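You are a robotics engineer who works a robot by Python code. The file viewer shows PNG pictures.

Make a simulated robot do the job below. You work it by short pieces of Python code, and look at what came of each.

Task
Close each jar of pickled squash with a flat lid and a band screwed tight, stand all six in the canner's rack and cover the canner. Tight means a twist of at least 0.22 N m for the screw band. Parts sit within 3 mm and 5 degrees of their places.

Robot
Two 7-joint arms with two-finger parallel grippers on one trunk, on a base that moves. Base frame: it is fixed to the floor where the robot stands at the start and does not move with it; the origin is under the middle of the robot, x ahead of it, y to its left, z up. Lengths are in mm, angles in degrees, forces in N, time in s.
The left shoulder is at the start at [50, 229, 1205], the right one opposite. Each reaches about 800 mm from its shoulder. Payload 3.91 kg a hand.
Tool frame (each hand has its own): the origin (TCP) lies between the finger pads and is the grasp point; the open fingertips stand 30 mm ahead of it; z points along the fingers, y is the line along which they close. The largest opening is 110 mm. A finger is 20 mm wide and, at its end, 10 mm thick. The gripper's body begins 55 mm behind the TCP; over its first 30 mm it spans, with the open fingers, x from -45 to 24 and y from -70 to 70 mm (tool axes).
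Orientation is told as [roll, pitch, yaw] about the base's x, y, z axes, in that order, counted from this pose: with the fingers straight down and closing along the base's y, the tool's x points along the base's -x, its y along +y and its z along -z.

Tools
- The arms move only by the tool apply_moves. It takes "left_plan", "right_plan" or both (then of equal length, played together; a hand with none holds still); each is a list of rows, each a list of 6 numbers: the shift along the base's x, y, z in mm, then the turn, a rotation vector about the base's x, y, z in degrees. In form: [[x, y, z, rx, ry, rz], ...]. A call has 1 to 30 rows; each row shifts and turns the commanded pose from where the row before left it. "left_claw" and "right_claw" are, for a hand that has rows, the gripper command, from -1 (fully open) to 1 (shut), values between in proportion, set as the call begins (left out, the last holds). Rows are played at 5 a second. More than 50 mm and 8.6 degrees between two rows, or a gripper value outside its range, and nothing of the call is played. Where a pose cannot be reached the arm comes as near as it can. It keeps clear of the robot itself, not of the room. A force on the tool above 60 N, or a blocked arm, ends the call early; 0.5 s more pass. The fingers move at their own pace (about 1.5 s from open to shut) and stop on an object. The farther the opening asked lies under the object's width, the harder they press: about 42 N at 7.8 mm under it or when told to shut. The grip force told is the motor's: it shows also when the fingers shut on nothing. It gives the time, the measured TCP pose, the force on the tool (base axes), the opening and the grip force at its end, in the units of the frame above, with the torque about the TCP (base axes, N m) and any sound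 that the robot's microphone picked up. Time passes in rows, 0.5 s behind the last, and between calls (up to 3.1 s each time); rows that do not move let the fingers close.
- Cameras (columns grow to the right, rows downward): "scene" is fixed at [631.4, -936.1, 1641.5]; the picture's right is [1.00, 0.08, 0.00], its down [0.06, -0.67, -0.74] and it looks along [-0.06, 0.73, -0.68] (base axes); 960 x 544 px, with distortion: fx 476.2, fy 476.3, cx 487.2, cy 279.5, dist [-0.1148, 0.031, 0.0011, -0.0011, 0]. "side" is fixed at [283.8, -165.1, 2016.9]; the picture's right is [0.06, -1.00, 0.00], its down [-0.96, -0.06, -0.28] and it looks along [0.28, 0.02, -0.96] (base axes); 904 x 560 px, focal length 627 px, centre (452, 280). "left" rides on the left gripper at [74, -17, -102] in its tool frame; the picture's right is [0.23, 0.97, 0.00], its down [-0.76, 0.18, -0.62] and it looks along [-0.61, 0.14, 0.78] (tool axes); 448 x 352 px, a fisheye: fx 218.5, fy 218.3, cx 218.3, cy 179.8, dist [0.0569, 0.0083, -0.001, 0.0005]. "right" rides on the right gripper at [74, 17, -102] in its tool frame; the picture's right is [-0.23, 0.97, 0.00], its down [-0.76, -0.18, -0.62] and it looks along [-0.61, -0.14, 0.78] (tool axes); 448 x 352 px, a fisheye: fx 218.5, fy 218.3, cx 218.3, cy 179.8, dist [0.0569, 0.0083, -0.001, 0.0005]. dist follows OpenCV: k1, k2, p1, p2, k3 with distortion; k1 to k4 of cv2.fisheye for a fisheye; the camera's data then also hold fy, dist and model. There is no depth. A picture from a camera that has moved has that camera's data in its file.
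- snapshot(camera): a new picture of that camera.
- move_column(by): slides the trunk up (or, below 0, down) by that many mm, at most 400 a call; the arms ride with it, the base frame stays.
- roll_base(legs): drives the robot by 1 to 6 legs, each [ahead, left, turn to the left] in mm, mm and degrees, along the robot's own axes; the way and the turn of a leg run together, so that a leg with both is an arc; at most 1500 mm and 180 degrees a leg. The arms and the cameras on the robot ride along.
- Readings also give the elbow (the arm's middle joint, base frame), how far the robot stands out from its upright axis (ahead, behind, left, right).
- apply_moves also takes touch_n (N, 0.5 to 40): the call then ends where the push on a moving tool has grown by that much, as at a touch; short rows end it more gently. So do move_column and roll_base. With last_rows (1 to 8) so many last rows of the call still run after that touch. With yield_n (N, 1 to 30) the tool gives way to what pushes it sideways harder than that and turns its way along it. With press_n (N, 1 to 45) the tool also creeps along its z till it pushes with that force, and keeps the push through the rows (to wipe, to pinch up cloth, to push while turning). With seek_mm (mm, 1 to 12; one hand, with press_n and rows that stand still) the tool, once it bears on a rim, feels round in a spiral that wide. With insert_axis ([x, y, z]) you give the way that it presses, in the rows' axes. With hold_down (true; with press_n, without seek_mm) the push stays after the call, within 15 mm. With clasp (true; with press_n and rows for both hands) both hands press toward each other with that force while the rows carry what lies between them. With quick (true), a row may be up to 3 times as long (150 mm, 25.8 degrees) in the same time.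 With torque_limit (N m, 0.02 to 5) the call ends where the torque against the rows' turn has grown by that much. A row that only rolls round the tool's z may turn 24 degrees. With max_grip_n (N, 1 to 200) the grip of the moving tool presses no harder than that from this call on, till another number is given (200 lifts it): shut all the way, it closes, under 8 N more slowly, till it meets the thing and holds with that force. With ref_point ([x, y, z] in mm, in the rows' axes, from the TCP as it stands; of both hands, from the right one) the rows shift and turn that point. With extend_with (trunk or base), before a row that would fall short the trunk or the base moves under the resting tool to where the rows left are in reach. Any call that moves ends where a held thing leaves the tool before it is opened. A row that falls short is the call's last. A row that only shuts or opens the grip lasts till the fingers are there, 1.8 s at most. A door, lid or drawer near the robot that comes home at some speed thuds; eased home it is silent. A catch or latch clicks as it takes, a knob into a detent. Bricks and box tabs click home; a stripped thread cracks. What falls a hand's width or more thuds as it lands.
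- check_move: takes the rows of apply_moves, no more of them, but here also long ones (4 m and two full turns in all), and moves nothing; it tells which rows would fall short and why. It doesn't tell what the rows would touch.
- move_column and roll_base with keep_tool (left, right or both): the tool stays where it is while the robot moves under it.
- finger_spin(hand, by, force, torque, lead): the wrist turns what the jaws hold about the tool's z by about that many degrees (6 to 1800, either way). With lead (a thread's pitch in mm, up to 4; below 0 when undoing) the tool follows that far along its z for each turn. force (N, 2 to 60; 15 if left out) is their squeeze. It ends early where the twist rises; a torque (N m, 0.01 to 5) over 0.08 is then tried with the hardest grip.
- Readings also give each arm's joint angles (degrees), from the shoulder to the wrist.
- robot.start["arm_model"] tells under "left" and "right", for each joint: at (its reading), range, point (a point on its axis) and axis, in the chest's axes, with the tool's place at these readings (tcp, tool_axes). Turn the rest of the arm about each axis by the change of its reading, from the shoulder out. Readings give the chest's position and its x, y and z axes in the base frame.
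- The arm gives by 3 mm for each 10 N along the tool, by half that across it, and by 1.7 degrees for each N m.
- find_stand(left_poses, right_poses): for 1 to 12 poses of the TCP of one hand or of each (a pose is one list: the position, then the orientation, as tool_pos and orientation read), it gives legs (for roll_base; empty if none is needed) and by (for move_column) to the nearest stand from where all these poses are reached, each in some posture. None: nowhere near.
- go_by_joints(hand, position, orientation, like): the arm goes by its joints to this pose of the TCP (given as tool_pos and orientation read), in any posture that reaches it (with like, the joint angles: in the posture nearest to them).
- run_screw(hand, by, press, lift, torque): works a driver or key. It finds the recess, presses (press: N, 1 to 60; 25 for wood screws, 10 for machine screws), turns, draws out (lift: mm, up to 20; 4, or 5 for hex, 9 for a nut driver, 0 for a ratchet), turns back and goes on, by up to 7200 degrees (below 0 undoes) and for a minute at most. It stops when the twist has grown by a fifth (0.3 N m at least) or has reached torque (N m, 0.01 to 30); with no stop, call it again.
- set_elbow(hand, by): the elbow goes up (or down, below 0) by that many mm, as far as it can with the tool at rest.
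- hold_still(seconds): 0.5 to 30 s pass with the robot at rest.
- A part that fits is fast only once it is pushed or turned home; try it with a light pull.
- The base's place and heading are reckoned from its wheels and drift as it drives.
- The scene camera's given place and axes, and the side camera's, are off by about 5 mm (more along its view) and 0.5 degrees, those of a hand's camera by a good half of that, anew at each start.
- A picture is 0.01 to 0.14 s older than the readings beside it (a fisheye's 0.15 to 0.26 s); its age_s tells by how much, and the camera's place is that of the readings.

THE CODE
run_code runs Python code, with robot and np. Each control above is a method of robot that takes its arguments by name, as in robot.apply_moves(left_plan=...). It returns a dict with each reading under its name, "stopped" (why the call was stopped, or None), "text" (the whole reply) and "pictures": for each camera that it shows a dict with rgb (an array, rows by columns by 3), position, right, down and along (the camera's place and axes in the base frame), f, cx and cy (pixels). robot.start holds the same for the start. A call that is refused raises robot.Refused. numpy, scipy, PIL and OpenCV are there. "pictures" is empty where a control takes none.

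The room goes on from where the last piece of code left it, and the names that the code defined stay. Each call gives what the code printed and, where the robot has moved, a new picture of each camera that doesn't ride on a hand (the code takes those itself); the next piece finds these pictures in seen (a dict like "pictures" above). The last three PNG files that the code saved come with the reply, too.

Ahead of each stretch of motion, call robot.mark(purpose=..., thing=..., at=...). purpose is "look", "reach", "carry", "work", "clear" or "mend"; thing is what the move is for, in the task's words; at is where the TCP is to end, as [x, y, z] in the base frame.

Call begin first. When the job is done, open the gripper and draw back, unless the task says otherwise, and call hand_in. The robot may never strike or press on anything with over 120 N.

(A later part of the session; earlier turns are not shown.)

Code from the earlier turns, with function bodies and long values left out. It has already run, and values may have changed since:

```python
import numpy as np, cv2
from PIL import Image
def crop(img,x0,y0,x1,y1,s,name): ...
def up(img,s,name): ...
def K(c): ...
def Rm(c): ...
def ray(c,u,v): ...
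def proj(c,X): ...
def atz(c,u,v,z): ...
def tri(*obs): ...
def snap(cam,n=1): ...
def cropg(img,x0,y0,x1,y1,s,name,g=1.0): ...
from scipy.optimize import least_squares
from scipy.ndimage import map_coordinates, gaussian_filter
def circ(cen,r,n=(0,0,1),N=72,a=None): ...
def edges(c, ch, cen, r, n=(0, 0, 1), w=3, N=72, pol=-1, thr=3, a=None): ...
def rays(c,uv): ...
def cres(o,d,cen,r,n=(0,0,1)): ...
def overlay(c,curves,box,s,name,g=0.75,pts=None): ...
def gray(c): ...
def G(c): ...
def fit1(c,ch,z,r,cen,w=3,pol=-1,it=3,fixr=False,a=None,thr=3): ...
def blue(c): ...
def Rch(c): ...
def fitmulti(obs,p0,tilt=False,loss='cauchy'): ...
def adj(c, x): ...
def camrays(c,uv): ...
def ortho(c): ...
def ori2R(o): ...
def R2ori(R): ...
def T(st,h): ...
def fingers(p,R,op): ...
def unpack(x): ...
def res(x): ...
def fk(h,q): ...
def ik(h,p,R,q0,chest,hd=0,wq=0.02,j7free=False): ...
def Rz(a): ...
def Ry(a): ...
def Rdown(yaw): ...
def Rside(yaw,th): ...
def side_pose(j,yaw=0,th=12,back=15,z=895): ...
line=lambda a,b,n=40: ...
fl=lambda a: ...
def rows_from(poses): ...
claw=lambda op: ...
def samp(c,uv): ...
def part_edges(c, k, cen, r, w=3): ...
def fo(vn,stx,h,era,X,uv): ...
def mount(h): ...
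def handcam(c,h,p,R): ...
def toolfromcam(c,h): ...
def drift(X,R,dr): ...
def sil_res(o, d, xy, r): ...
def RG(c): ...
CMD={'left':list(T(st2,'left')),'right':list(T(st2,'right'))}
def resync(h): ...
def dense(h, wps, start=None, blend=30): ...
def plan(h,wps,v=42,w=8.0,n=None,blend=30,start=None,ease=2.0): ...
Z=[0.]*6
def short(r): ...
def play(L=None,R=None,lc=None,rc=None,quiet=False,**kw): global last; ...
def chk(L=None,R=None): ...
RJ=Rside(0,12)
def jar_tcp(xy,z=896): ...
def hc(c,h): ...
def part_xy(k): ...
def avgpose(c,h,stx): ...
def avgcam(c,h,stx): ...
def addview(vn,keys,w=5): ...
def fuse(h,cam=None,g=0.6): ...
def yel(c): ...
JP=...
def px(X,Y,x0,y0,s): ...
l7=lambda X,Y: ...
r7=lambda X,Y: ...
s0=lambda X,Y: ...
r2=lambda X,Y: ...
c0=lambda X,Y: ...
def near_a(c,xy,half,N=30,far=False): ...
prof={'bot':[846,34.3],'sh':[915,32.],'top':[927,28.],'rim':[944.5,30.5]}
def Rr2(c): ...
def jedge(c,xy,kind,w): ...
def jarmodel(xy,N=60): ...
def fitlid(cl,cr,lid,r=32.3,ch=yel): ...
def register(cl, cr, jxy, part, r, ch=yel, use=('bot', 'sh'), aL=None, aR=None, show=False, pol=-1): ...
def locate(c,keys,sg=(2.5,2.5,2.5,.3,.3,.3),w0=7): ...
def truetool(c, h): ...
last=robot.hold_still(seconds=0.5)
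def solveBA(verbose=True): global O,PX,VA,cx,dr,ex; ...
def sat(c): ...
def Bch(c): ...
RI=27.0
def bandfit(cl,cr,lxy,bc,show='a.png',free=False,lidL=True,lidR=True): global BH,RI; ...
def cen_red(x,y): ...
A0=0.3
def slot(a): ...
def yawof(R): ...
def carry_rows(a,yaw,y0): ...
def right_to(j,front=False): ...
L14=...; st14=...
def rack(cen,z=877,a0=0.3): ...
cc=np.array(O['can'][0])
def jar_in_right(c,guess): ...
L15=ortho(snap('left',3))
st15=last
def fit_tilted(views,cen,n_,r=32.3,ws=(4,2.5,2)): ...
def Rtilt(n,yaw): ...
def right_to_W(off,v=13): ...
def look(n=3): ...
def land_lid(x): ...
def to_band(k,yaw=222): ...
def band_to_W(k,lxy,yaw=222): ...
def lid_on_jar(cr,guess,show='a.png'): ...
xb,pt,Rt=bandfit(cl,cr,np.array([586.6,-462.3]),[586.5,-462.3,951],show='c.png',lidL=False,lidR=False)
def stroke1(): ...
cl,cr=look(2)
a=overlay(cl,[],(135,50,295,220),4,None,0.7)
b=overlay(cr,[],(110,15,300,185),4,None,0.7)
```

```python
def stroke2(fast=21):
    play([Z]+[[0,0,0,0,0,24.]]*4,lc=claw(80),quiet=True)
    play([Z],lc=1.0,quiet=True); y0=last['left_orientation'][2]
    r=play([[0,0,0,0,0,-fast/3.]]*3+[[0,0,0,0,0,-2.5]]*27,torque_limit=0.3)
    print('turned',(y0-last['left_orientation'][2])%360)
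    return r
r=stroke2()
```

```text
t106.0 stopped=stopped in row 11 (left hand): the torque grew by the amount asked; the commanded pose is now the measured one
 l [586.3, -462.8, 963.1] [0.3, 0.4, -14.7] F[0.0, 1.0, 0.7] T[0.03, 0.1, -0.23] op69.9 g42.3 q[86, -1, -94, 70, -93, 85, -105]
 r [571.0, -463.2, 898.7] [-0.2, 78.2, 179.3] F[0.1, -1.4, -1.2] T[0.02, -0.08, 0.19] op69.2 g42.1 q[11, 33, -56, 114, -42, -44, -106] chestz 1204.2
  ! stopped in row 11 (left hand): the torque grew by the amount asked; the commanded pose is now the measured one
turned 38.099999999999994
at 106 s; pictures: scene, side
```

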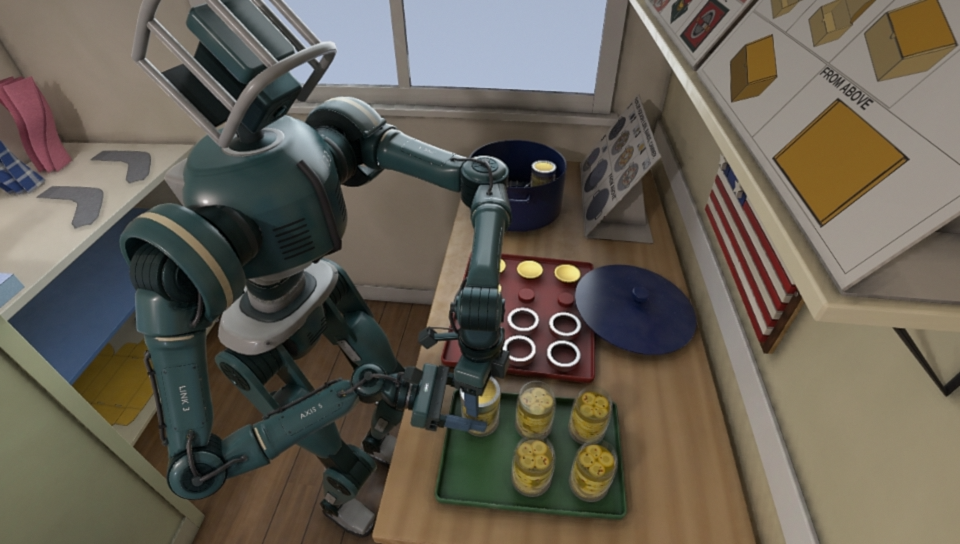

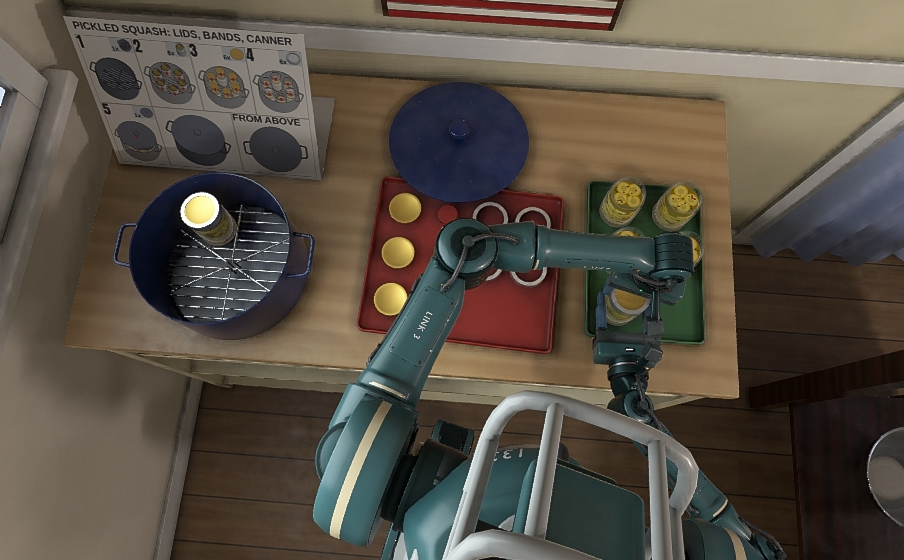

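```python
def firm():
    a=(0.5-last['left_torque'][2])*4.3
    play([[0,0,0,0,0,float(-a/2)]]*2+[Z]); return last['left_torque'][2]
tq=firm()
def deliver(a,yaw,nxt,front=False):
    global zW
    zW=CMD['left'][0][2]
    CMD['left'][1]=Rdown(yawof(CMD['left'][1])) if False else CMD['left'][1]
    Lr=[Z]+carry_rows(a,yaw,yawof(CMD['left'][1]))+[Z]
    Rr_=[Z,Z,Z]+right_to(JP[nxt],front) if nxt else None
    assert len(Lr)<=30 and chk(Lr,Rr_)
    robot.mark(purpose='carry',thing="closed jar into the canner's rack",at=fl([*slot(a),972]))
    play(Lr,Rr_,rc=claw(92))
    cl,cr=look(); pt,Rt=truetool(cl,'L')
    overlay(cl,rack(cc)+[circ(cc,139.9,N=150),circ([*slot(a),852],35),circ(pt+Rt@[0,0,16],34.8),circ(pt+Rt@[0,0,115],34.9)],(0,0,448,260),3,'a.png',0.55)
    print('left',pt,CMD['left'][0],R2ori(Rt))
    jr=jar_in_right(cr,JP[nxt]); print(jr)
    overlay(cr,[circ([*jr[0],prof['sh'][0]],prof['sh'][1],N=50)],(110,25,330,235),3,'b.png',0.8)
    return pt,Rt,jr
if tq>0.35:
    fuse('right',None,0.6)
    pt,Rt,jr=deliver(210,48,'J01')
```

```text
t107.3 stopped=None
 l [586.2, -462.6, 963.1] [0.2, 0.2, -16.8] F[1.6, -0.5, 0.3] T[-0.03, -0.07, 0.24] op70.3 g41.1 q[86, -1, -94, 71, -93, 85, -107]
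 r [571.1, -462.8, 898.8] [-0.1, 78.2, 178.8] F[0.0, 0.6, -4.1] T[0.05, 0.03, -0.23] op69.2 g41.9 q[11, 32, -56, 114, -43, -44, -106] chestz 1204.2
at 107 s; pictures: scene, side
```

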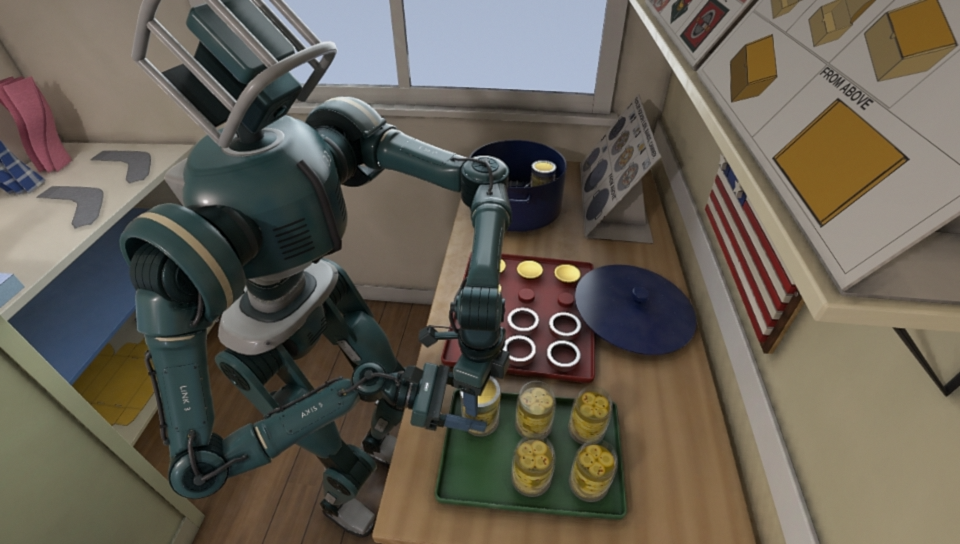

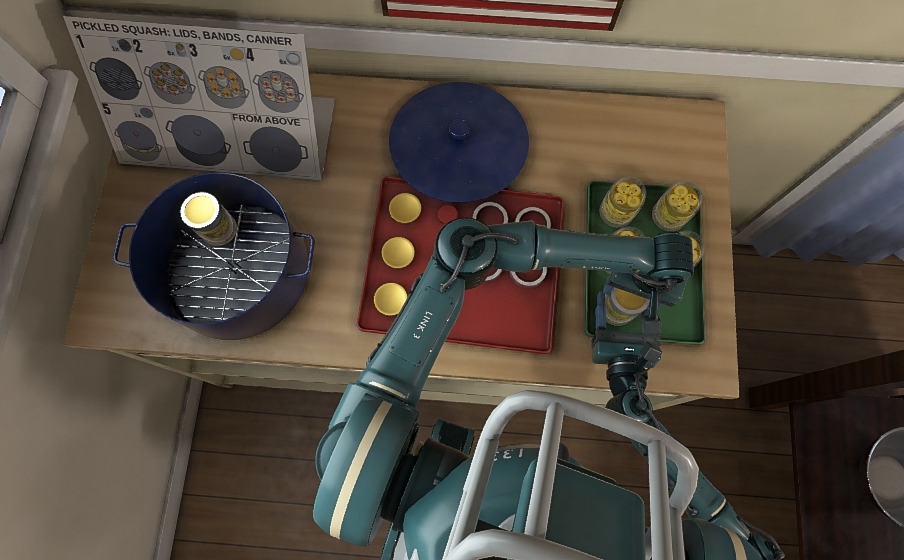

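```python
play([[0,0,0,0,0,-1.0]]*2+[Z]); tq=last['left_torque'][2]
if tq>0.38:
    fuse('right',None,0.5); CMD['right'][1]=RJ.copy()
    pt,Rt,jr=deliver(210,48,'J01')
```

```text
t108.0 stopped=None
 l [587.4, -463.3, 962.6] [0.0, 0.3, -18.9] F[0.3, -0.6, 0.3] T[0.0, 0.0, 0.21] op69.4 g38.5 q[86, -1, -94, 71, -93, 85, -109]
 r [571.5, -462.9, 898.9] [-0.1, 78.0, 179.1] F[0.0, 0.4, -4.4] T[-0.02, 0.05, -0.22] op69.2 g42.0 q[12, 32, -56, 114, -42, -44, -107] chestz 1204.2
at 108 s; pictures: scene, side
```

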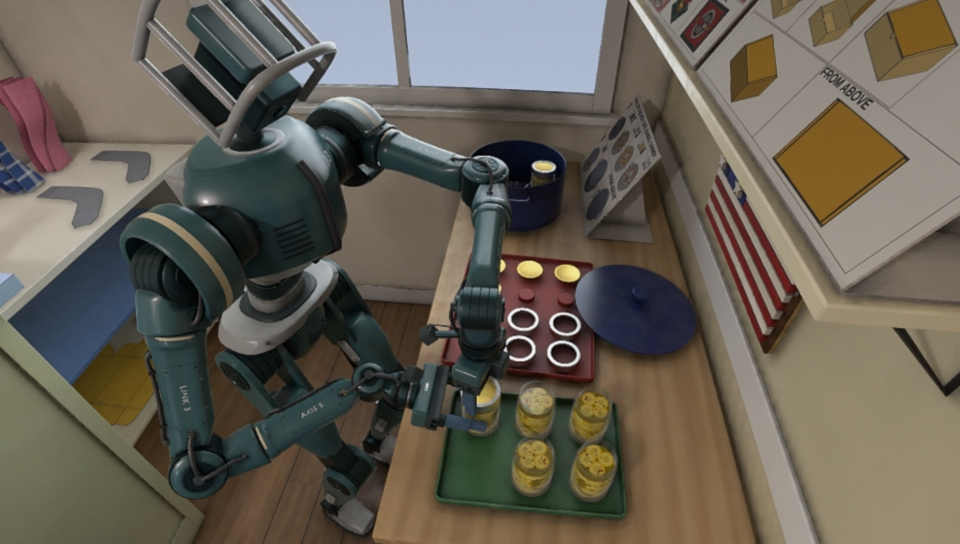

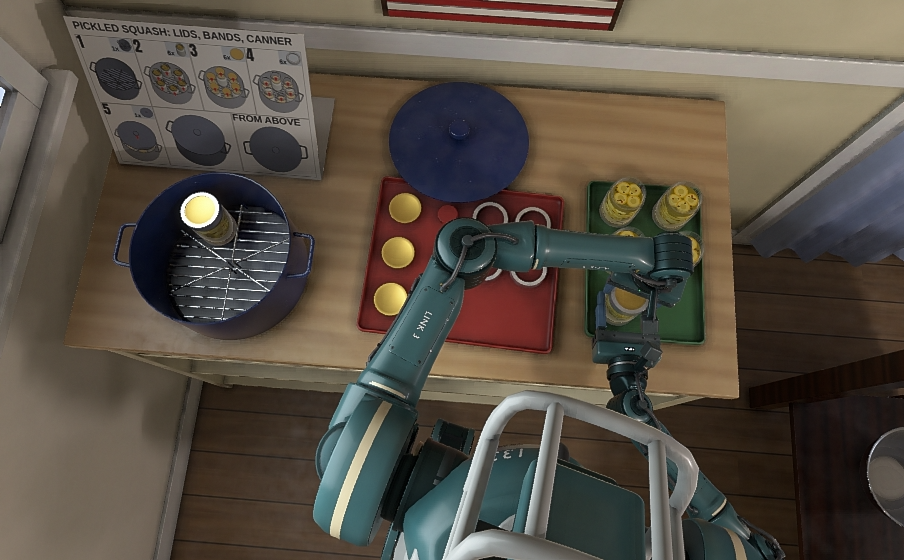

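```python
last=robot.hold_still(seconds=0.5); print(short(last)); print([l for l in last['text'].split('\n') if 'mean' in l])
cl,cr=look(3); a=overlay(cl,[],(135,50,295,220),4,None,0.7); b=overlay(cr,[],(110,15,300,185),4,None,0.7); Image.fromarray(np.hstack([a,b])).save('a.png')
up(cr['rgb'],2.6,'b.png')
```

```text
t108.5 stopped=None
 l [587.4, -463.2, 962.6] [0.0, 0.3, -18.9] F[-0.2, -0.5, 0.9] T[0.03, 0.0, 0.22] op69.4 g38.8 q[86, -1, -94, 71, -93, 85, -110]
 r [571.5, -462.9, 898.9] [0.0, 78.0, 179.2] F[0.0, 1.5, -4.3] T[-0.02, 0.04, -0.22] op69.2 g42.0 q[12, 32, -56, 114, -42, -44, -107] chestz 1204.3
['left_mean force: [-0.4, -0.3, 0.72]', 'right_mean force: [0.26, 0.52, -3.88]']
at 109 s; pictures: scene, side, a.png, b.png
```

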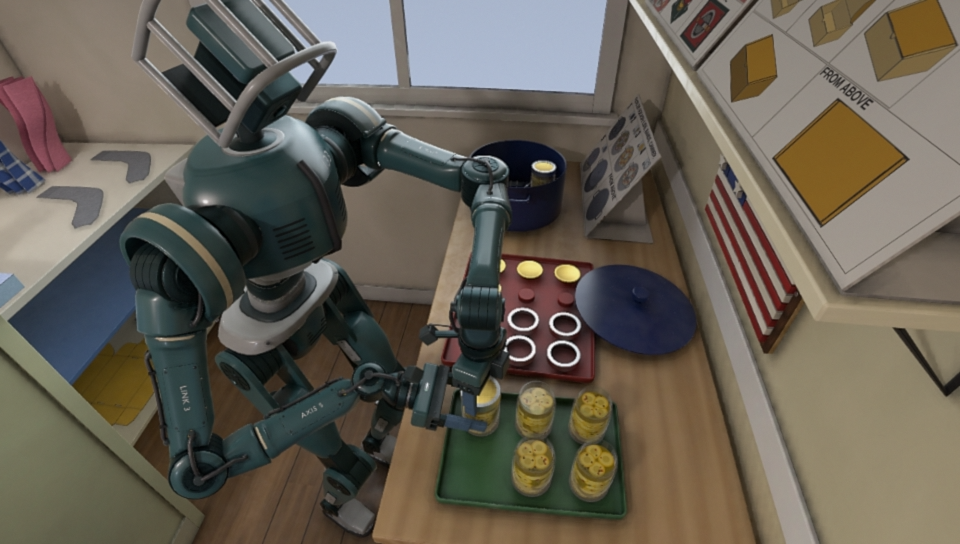

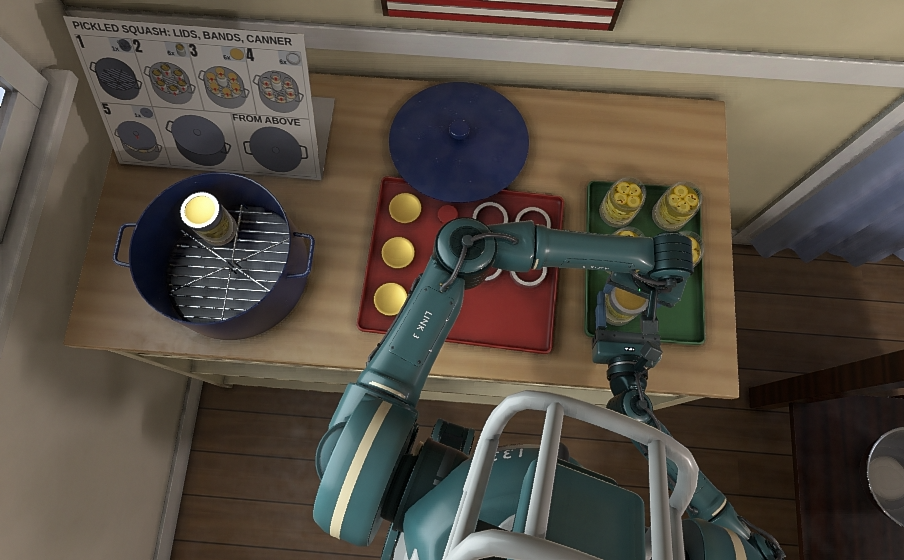

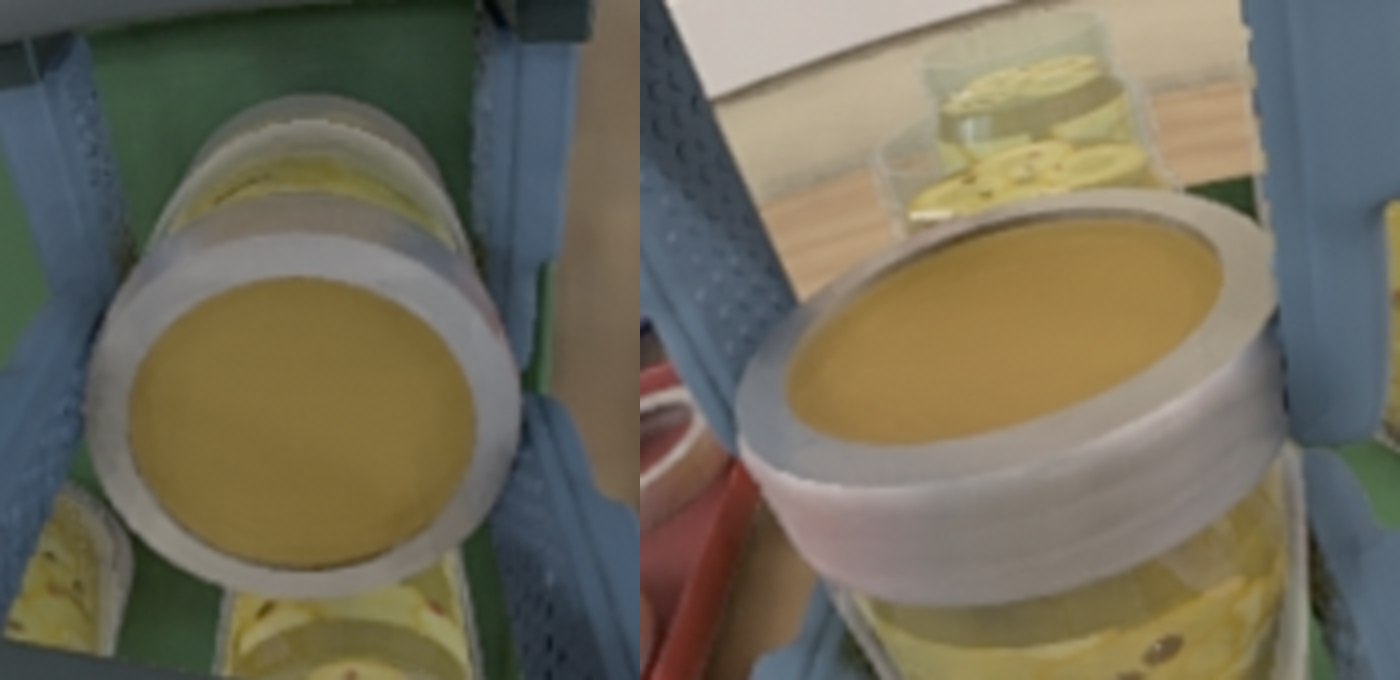

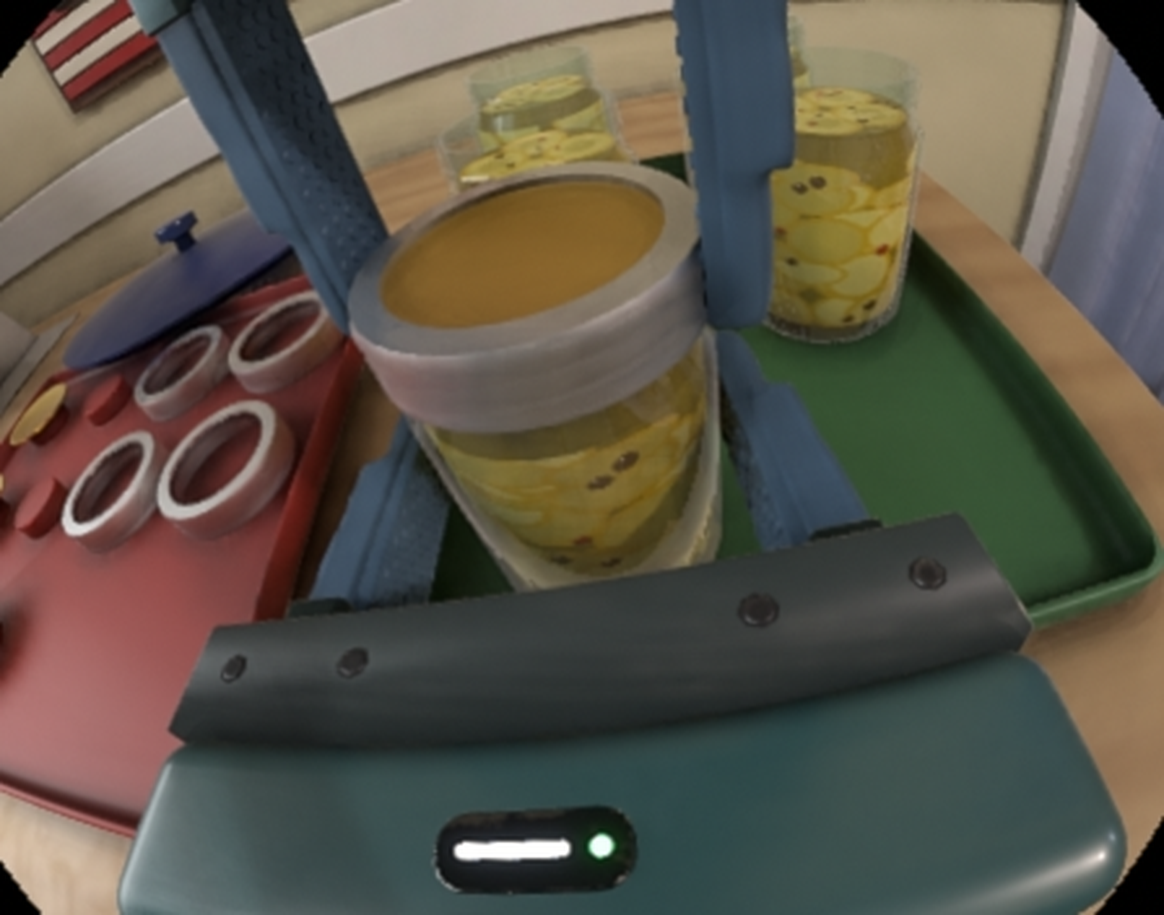

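```python
play([[0,0,0,0,0,-1.0]]*3+[Z]); tq=last['left_torque'][2]
```

```text
t109.7 stopped=None
 l [587.7, -463.8, 962.5] [0.1, 0.1, -21.3] F[1.8, -2.3, 1.3] T[-0.19, -0.08, 0.54] op69.2 g37.3 q[86, -1, -94, 71, -93, 85, -112]
 r [571.5, -463.1, 898.8] [-0.6, 78.2, 178.1] F[-2.2, 2.3, -4.0] T[0.0, -0.01, -0.57] op69.2 g41.3 q[11, 32, -55, 114, -43, -44, -106] chestz 1204.2
at 110 s; pictures: scene, side
```

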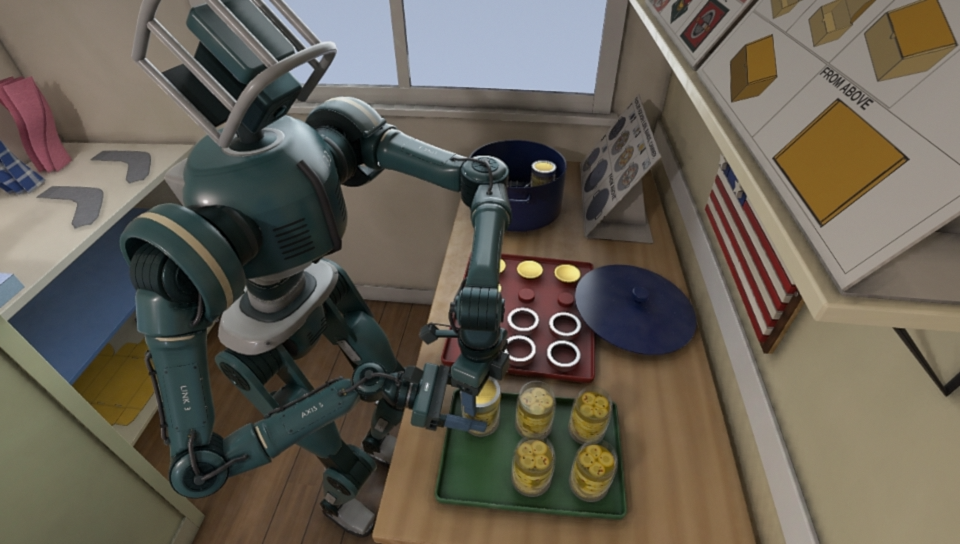

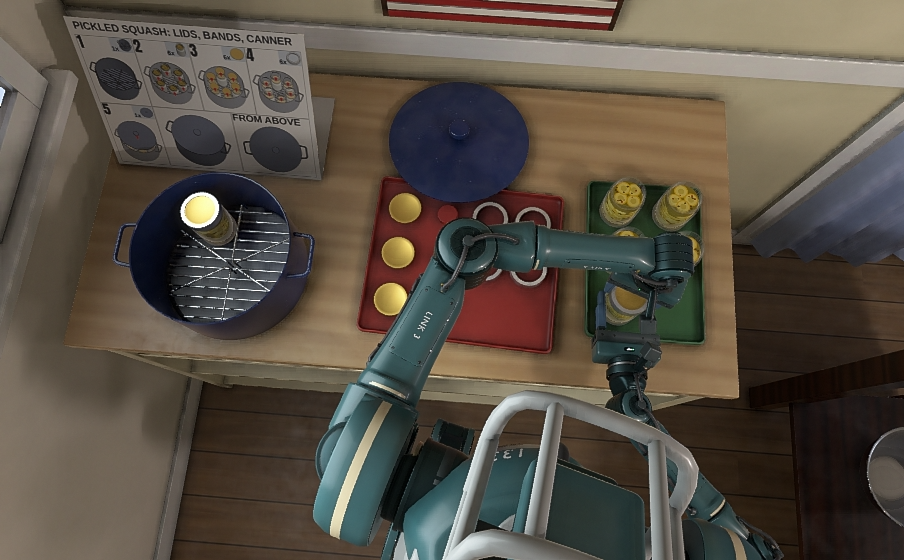

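```python
def deliver(a,yaw,nxt,front=False):
    global zW
    zW=CMD['left'][0][2]
    Lr=[Z]+carry_rows(a,yaw,yawof(CMD['left'][1]))+[Z]
    Rr_=[Z]*10+right_to(JP[nxt],front)
    print(len(Lr),len(Rr_))
    assert max(len(Lr),len(Rr_))<=30 and chk(Lr,Rr_)
    robot.mark(purpose='carry',thing="closed jar into the canner's rack",at=fl([*slot(a),972]))
    play(Lr,Rr_,rc=claw(92))
    cl,cr=look(); pt,Rt=truetool(cl,'L')
    overlay(cl,rack(cc)+[circ(cc,139.9,N=150),circ([*slot(a),852],35),circ(pt+Rt@[0,0,16],34.8),circ(pt+Rt@[0,0,115],34.9)],(0,0,448,260),3,'a.png',0.55)
    print('left',pt,CMD['left'][0],R2ori(Rt))
    jr=jar_in_right(cr,JP[nxt]); print(jr)
    overlay(cr,[circ([*jr[0],prof['sh'][0]],prof['sh'][1],N=50)],(110,25,330,235),3,'b.png',0.8)
    return pt,Rt,jr
CMD['right']=[np.array([571.3,-462.8,898.7]),RJ.copy()]
pt,Rt,jr=deliver(210,48,'J01')
```

```text
22 17
t115.4 stopped=None
 l [540.5, 234.1, 1123.7] [0.0, -0.2, 48.2] F[-0.5, 0.3, -4.7] T[-0.02, -0.01, -0.02] op69.2 g37.8 q[74, 118, -61, 106, -79, 102, -123]
 r [673.1, -460.6, 898.3] [-0.4, 78.4, 178.7] F[0.2, -0.3, 0.7] T[-0.03, 0.02, -0.02] op92.1 g0.1 q[25, 22, -56, 96, -35, -39, -109] chestz 1202.8
left [ 540.39  234.69 1123.7 ] [ 539.34  233.15 1124.  ] [ 0.05 -0.24 48.2 ]
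(array([ 686.29, -462.51]), array([13.86, -1.78]), np.float64(0.0633569168772894))
at 115 s; pictures: scene, side, a.png, b.png
```

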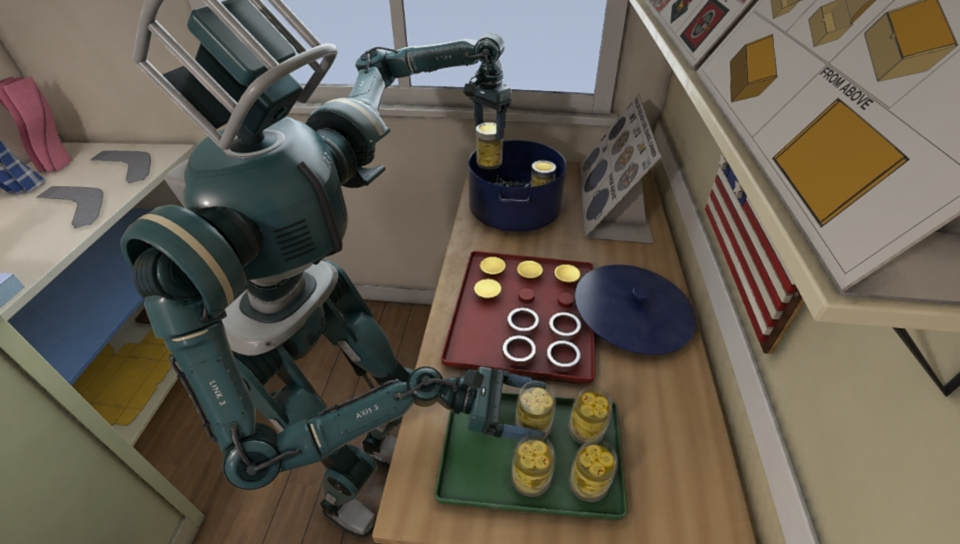

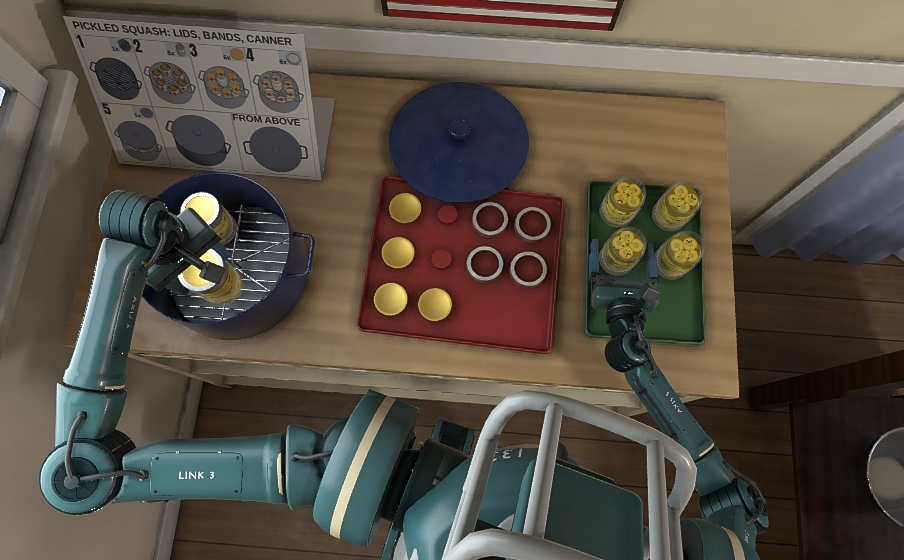

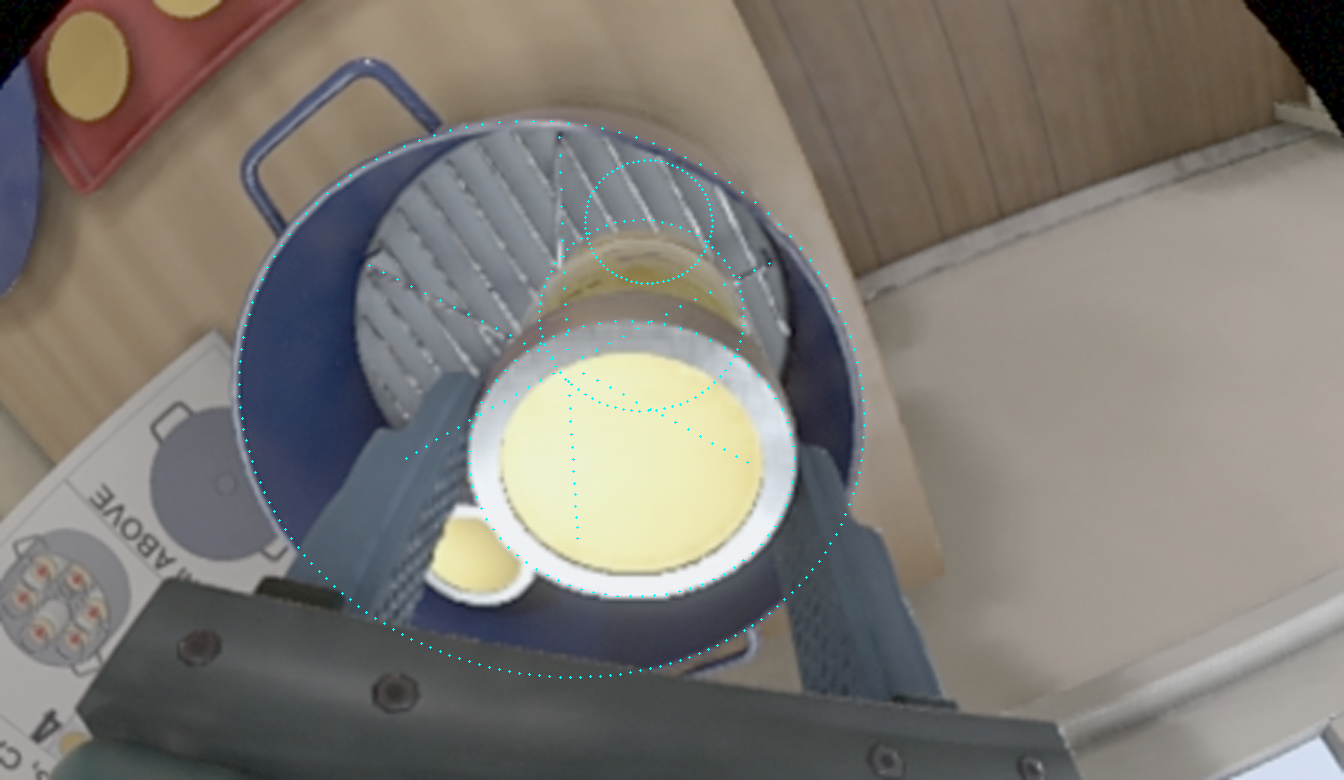

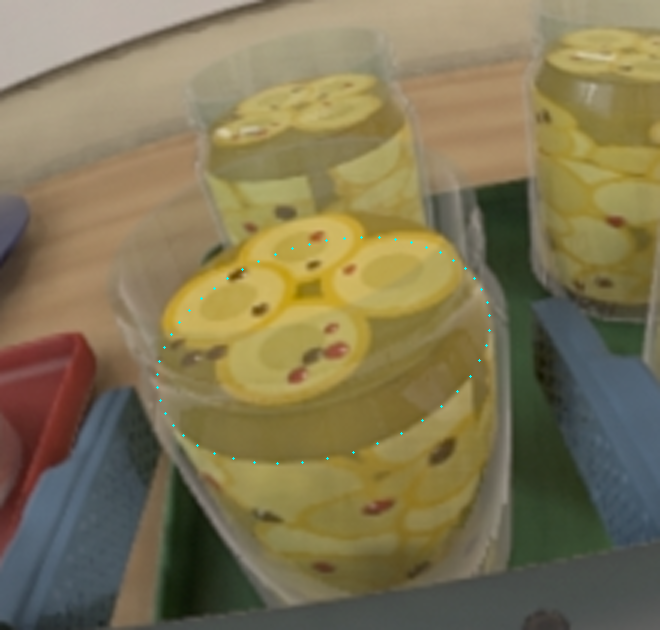

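```python
def aim(show='a.png'):
    cl,cr=look()
    # camera against the canner's rim
    x=np.zeros(6)
    for w in (4,2.5):
        a=adj(cl,x); e=edges(a,blue(a),cc,139.9,w=w,N=200,thr=4)
        c0=proj(a,cc)[0]; u=e[:,:2]-c0; u/=np.linalg.norm(u,axis=1)[:,None]; o=samp(a,e[:,:2]+3*u); i=samp(a,e[:,:2]-4*u)
        P_=circ(cc,139.9,a=e[:,2]); vis=((P_-cc)[:,:2]*(a['position']-P_)[:,:2]).sum(1)<0
        e=e[(o[:,0]>o[:,2]*0.98)&(i[:,2]>1.3*i[:,0])&vis]; d=camrays(a,e)
        s=least_squares(lambda x:np.r_[cres(adj(cl,x)['position'],d@Rm(adj(cl,x)),cc,139.9)/1.5,x/np.array([1.,1,1,.12,.12,.12])],x,loss='cauchy'); x=s.x
    a=adj(cl,x); pt,Rt=truetool(a,'L'); n_=-Rt[:,2]; top=pt+Rt@[0,0,16]
    for w in (6,2):
        e1=edges(a,Bch(a),top,RI,n_,w=w,thr=3,pol=1,N=60); e2=edges(a,Bch(a),top,34.8,n_,w=w,thr=4,a=near_a(a,top[:2],75,40,far=True))
        d1,d2=rays(a,e1),rays(a,e2)
        s=least_squares(lambda p:np.r_[cres(a['position'],d1,p,RI,n_),cres(a['position'],d2,p,34.8,n_),(p-pt-Rt@[0,0,16])*0.3],top,loss='cauchy',f_scale=0.4); top=s.x
    bot=top+Rt[:,2]*99.0; b0=bot.copy()
    for w in (5,2):
        e3=edges(a,gray(a),bot,34.9,n_,w=w,thr=1.0,pol=0,a=near_a(a,bot[:2],65,36)); e4=edges(a,sat(a),bot,34.9,n_,w=w,thr=1.0,pol=-1,a=near_a(a,bot[:2],65,36))
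        d3=rays(a,e3)
        s=least_squares(lambda p:np.r_[cres(a['position'],d3,[p[0],p[1],bot[2]],34.9,n_),(p-b0[:2])*0.3],bot[:2],loss='cauchy',f_scale=0.5); bot[:2]=s.x
    print('rim pts',len(e),'tool',pt.round(1),'top in tool',(Rt.T@(top-pt)).round(1),'foot in tool',(Rt.T@(bot-pt)).round(1))
    i1=overlay(a,[circ(top,34.8,n_),circ(bot,34.9,n_)],(150,55,280,205),5,show,0.7,pts=e3)
    return pt,Rt,top,bot
pt,Rt,top,bot=aim()
```

```text
rim pts 84 tool [ 539.5  236.1 1119.9] top in tool [ 2.7 -0.6 12.8] foot in tool [  1.   -0.7 111.8]
at 115 s; pictures: a.png
```

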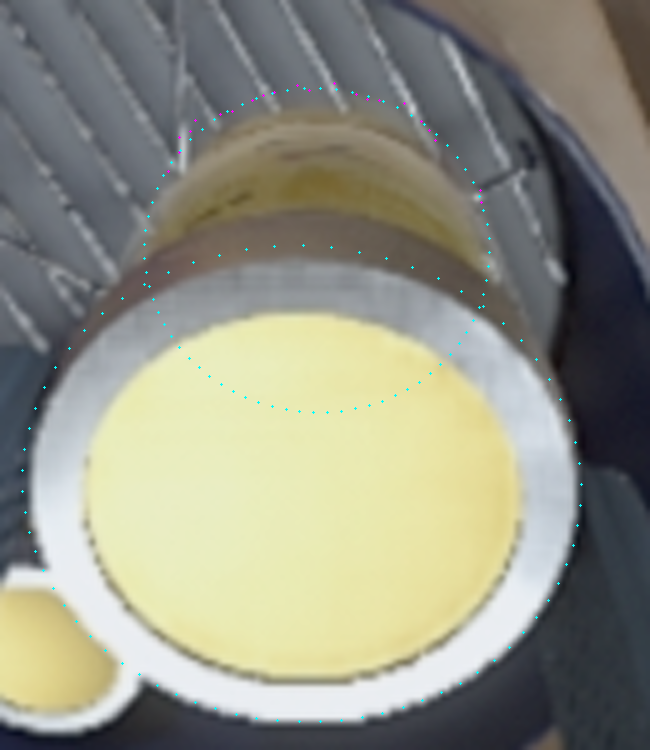

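```python
def set_down(a,yaw,jr):
    cl,cr=look(1); pt,Rt=truetool(cl,'L'); CMD['left']=[pt.copy(),Rt.copy()]
    Lr=plan('left',[(np.r_[slot(a),1085],Rdown(yaw),20),(np.r_[slot(a),zW+16],Rdown(yaw))],v=30,ease=2.5)
    if jr is not None:
        d=jr[1]-np.array([15.4,0.2]); Rr_=[fl([d[0]/2,d[1]/2,0,0,0,0])]*2
    else: Rr_=None
    play(Lr,Rr_,quiet=True)
    d=slot(a)-np.array(last['left_tool_pos'][:2]); d=d*0.6
    play([fl([d[0],d[1],-2,0,0,0])]+[[0,0,-2.5,0,0,0]]*5+[[0,0,-1.3,0,0,0]]*2,touch_n=2.5,last_rows=2)
    cl,cr=look(2); pt,Rt=truetool(cl,'L'); print('at',pt,'slot',slot(a))
    overlay(cl,rack(cc)+[circ(cc,139.9,N=150),circ([*slot(a),pt[2]-16],34.8)],(0,0,448,260),3,'a.png',0.55)
    return pt,Rt
pt,Rt=set_down(210,46,jr)
```

```text
t119.3 stopped=None
 l [537.9, 232.3, 970.0] [0.1, 0.1, 46.5] F[-0.2, 1.7, 2.8] T[0.15, 0.17, -0.02] op69.2 g37.8 q[73, 117, -89, 109, -87, 74, -124]
 r [670.3, -462.9, 897.6] [-0.5, 78.4, 178.6] F[0.9, -0.1, -0.3] T[-0.01, 0.04, 0.03] op92.1 g0.0 q[25, 22, -56, 95, -36, -38, -108] chestz 1205.2
  ! a touch in row 5; it went on from row 7
at [537.93 232.45 970.19] slot [539.34 233.15]
at 119 s; pictures: scene, side, a.png
```

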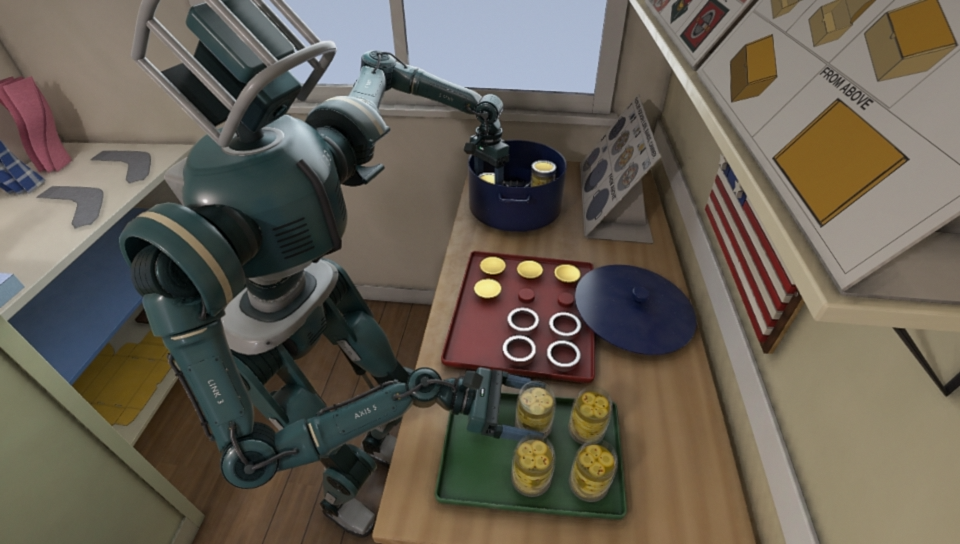

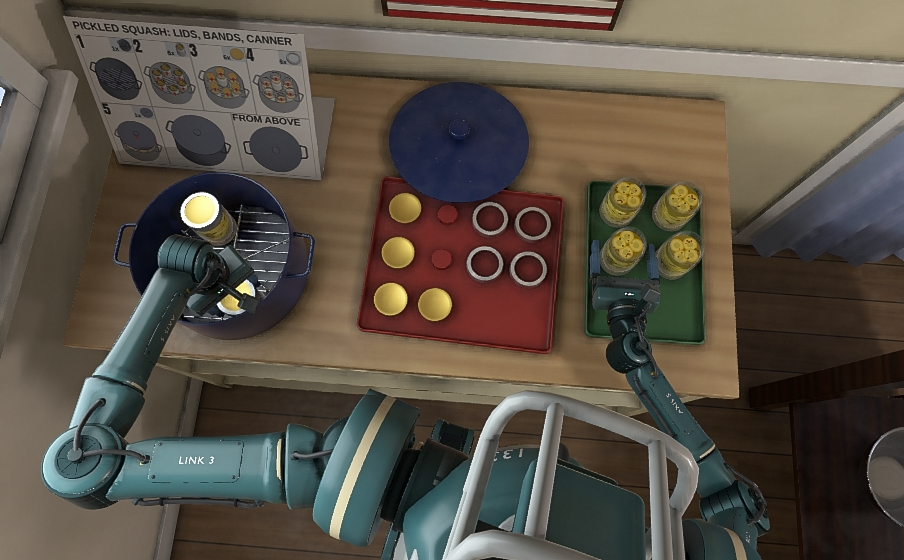

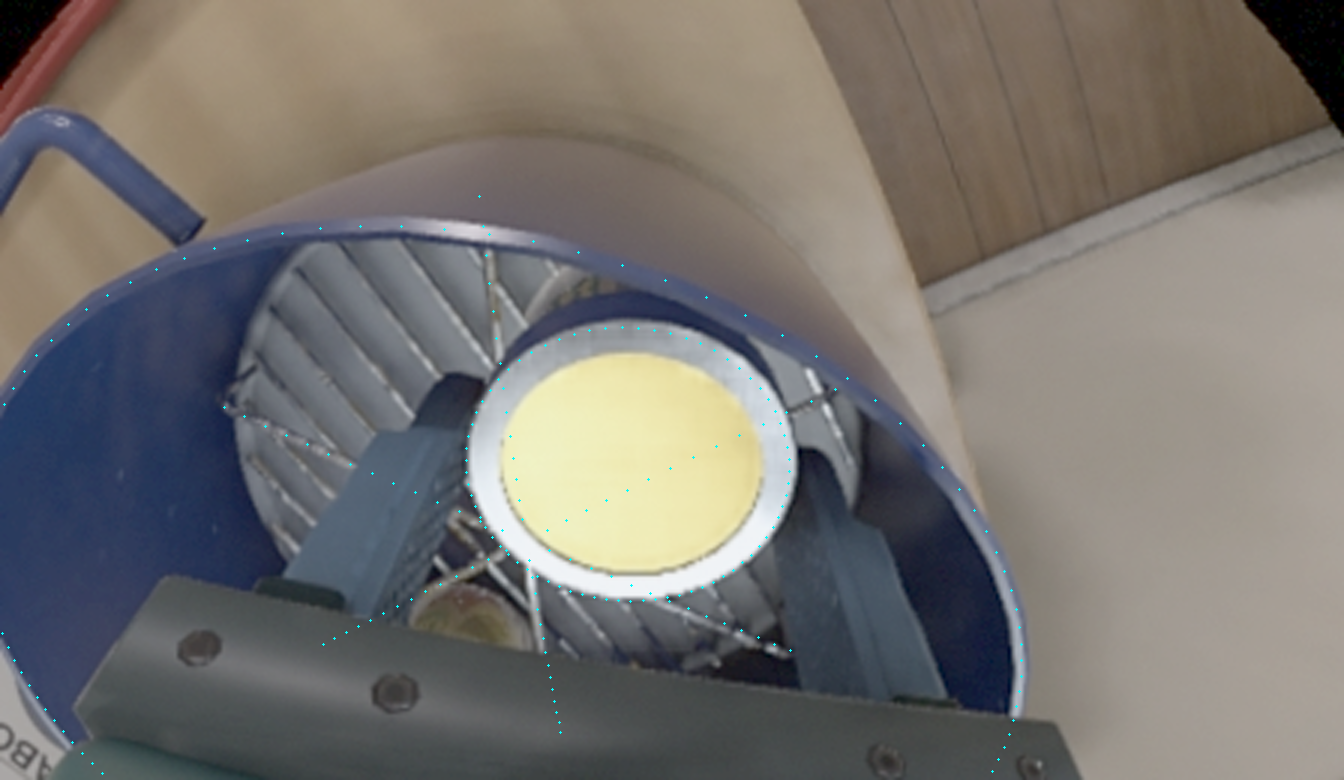

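```python
def divider_obs(a,w=4,z=877):
    g=gray(a); out=[]
    for k in range(6):
        ang=np.radians(60*k+A0); d=np.array([np.cos(ang),np.sin(ang),0])
        for r_ in np.linspace(18,122,27):
            X=np.r_[cc[:2],z]+d*r_
            if (X-a['position'])@a['along']<30: continue
            p=proj(a,X)[0]; q=proj(a,X+d)[0]; t=(q-p)/np.linalg.norm(q-p); n=np.array([-t[1],t[0]])
            if not(8<p[0]<440 and 6<p[1]<345): continue
            s=np.arange(-w-3,w+3.01,0.25); v=np.mean([map_coordinates(g,[p[1]+s*n[1]+t[1]*j,p[0]+s*n[0]+t[0]*j],order=1,mode='nearest') for j in (-2,-1,0,1,2)],0)
            rr=v[10:-10]-np.maximum(v[:-20],v[20:]); i=np.argmax(gaussian_filter(rr,2))
            if rr[i]>8 and 0<i<len(rr)-1: out.append([*(p+n*s[10+i]),k,r_])
    return np.array(out).reshape(-1,4)
def rack_locate(cl,show='a.png',band=True):
    x=np.zeros(6)
    for w in (4,2):
        a=adj(cl,x); ob=divider_obs(a,w); d=camrays(a,ob); ang=np.radians(60*ob[:,2]+A0); N_=np.c_[-np.sin(ang),np.cos(ang)]
        def f(x):
            b=adj(cl,x); D=d@Rm(b); X=b['position']+D*((877-b['position'][2])/D[:,2])[:,None]
            r_=((X[:,:2]-cc[:2])*N_).sum(1)/0.8
            return np.r_[np.sign(r_)*np.sqrt(np.log1p(r_*r_)),x/np.array([1.5,1.5,1.5,.15,.15,.15])]
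        x=least_squares(f,x).x
    a=adj(cl,x); pt,Rt=truetool(a,'L'); print('divider pts',np.bincount(ob[:,2].astype(int),minlength=6),'tool',pt.round(1),'read',truetool(cl,'L')[0].round(1))
    if show: overlay(a,rack(cc)+[circ(cc,139.9,N=150),circ(pt+Rt@[0,0,16],34.8)],(0,0,448,260),3,show,0.55,pts=ob)
    return a,pt,Rt
cl,cr=look(3); a,pt,Rt=rack_locate(cl); print(pt[:2]-slot(210))
a,pt_,Rt_=rack_locate(hc(avgcam(L15,'L',st15),'L'),'b.png'); print(pt_[:2]-slot(30))
a,pt_,Rt_=rack_locate(hc(avgcam(L14,'L',st14),'L'),None)
```

```text
divider pts [10 12 19  0  6 14] tool [537.4 231.6 969.3] read [537.9 232.4 970.2]
[-1.97 -1.51]
divider pts [24 18 27  1  0  4] tool [693.4 322.8 971.7] read [692.5 322.1 971.8]
[1.22 0.31]
divider pts [27 24 27  9  3 14] tool [ 693.1  324.9 1124.5] read [ 692.9  323.3 1124.4]
at 119 s; pictures: a.png, b.png
```

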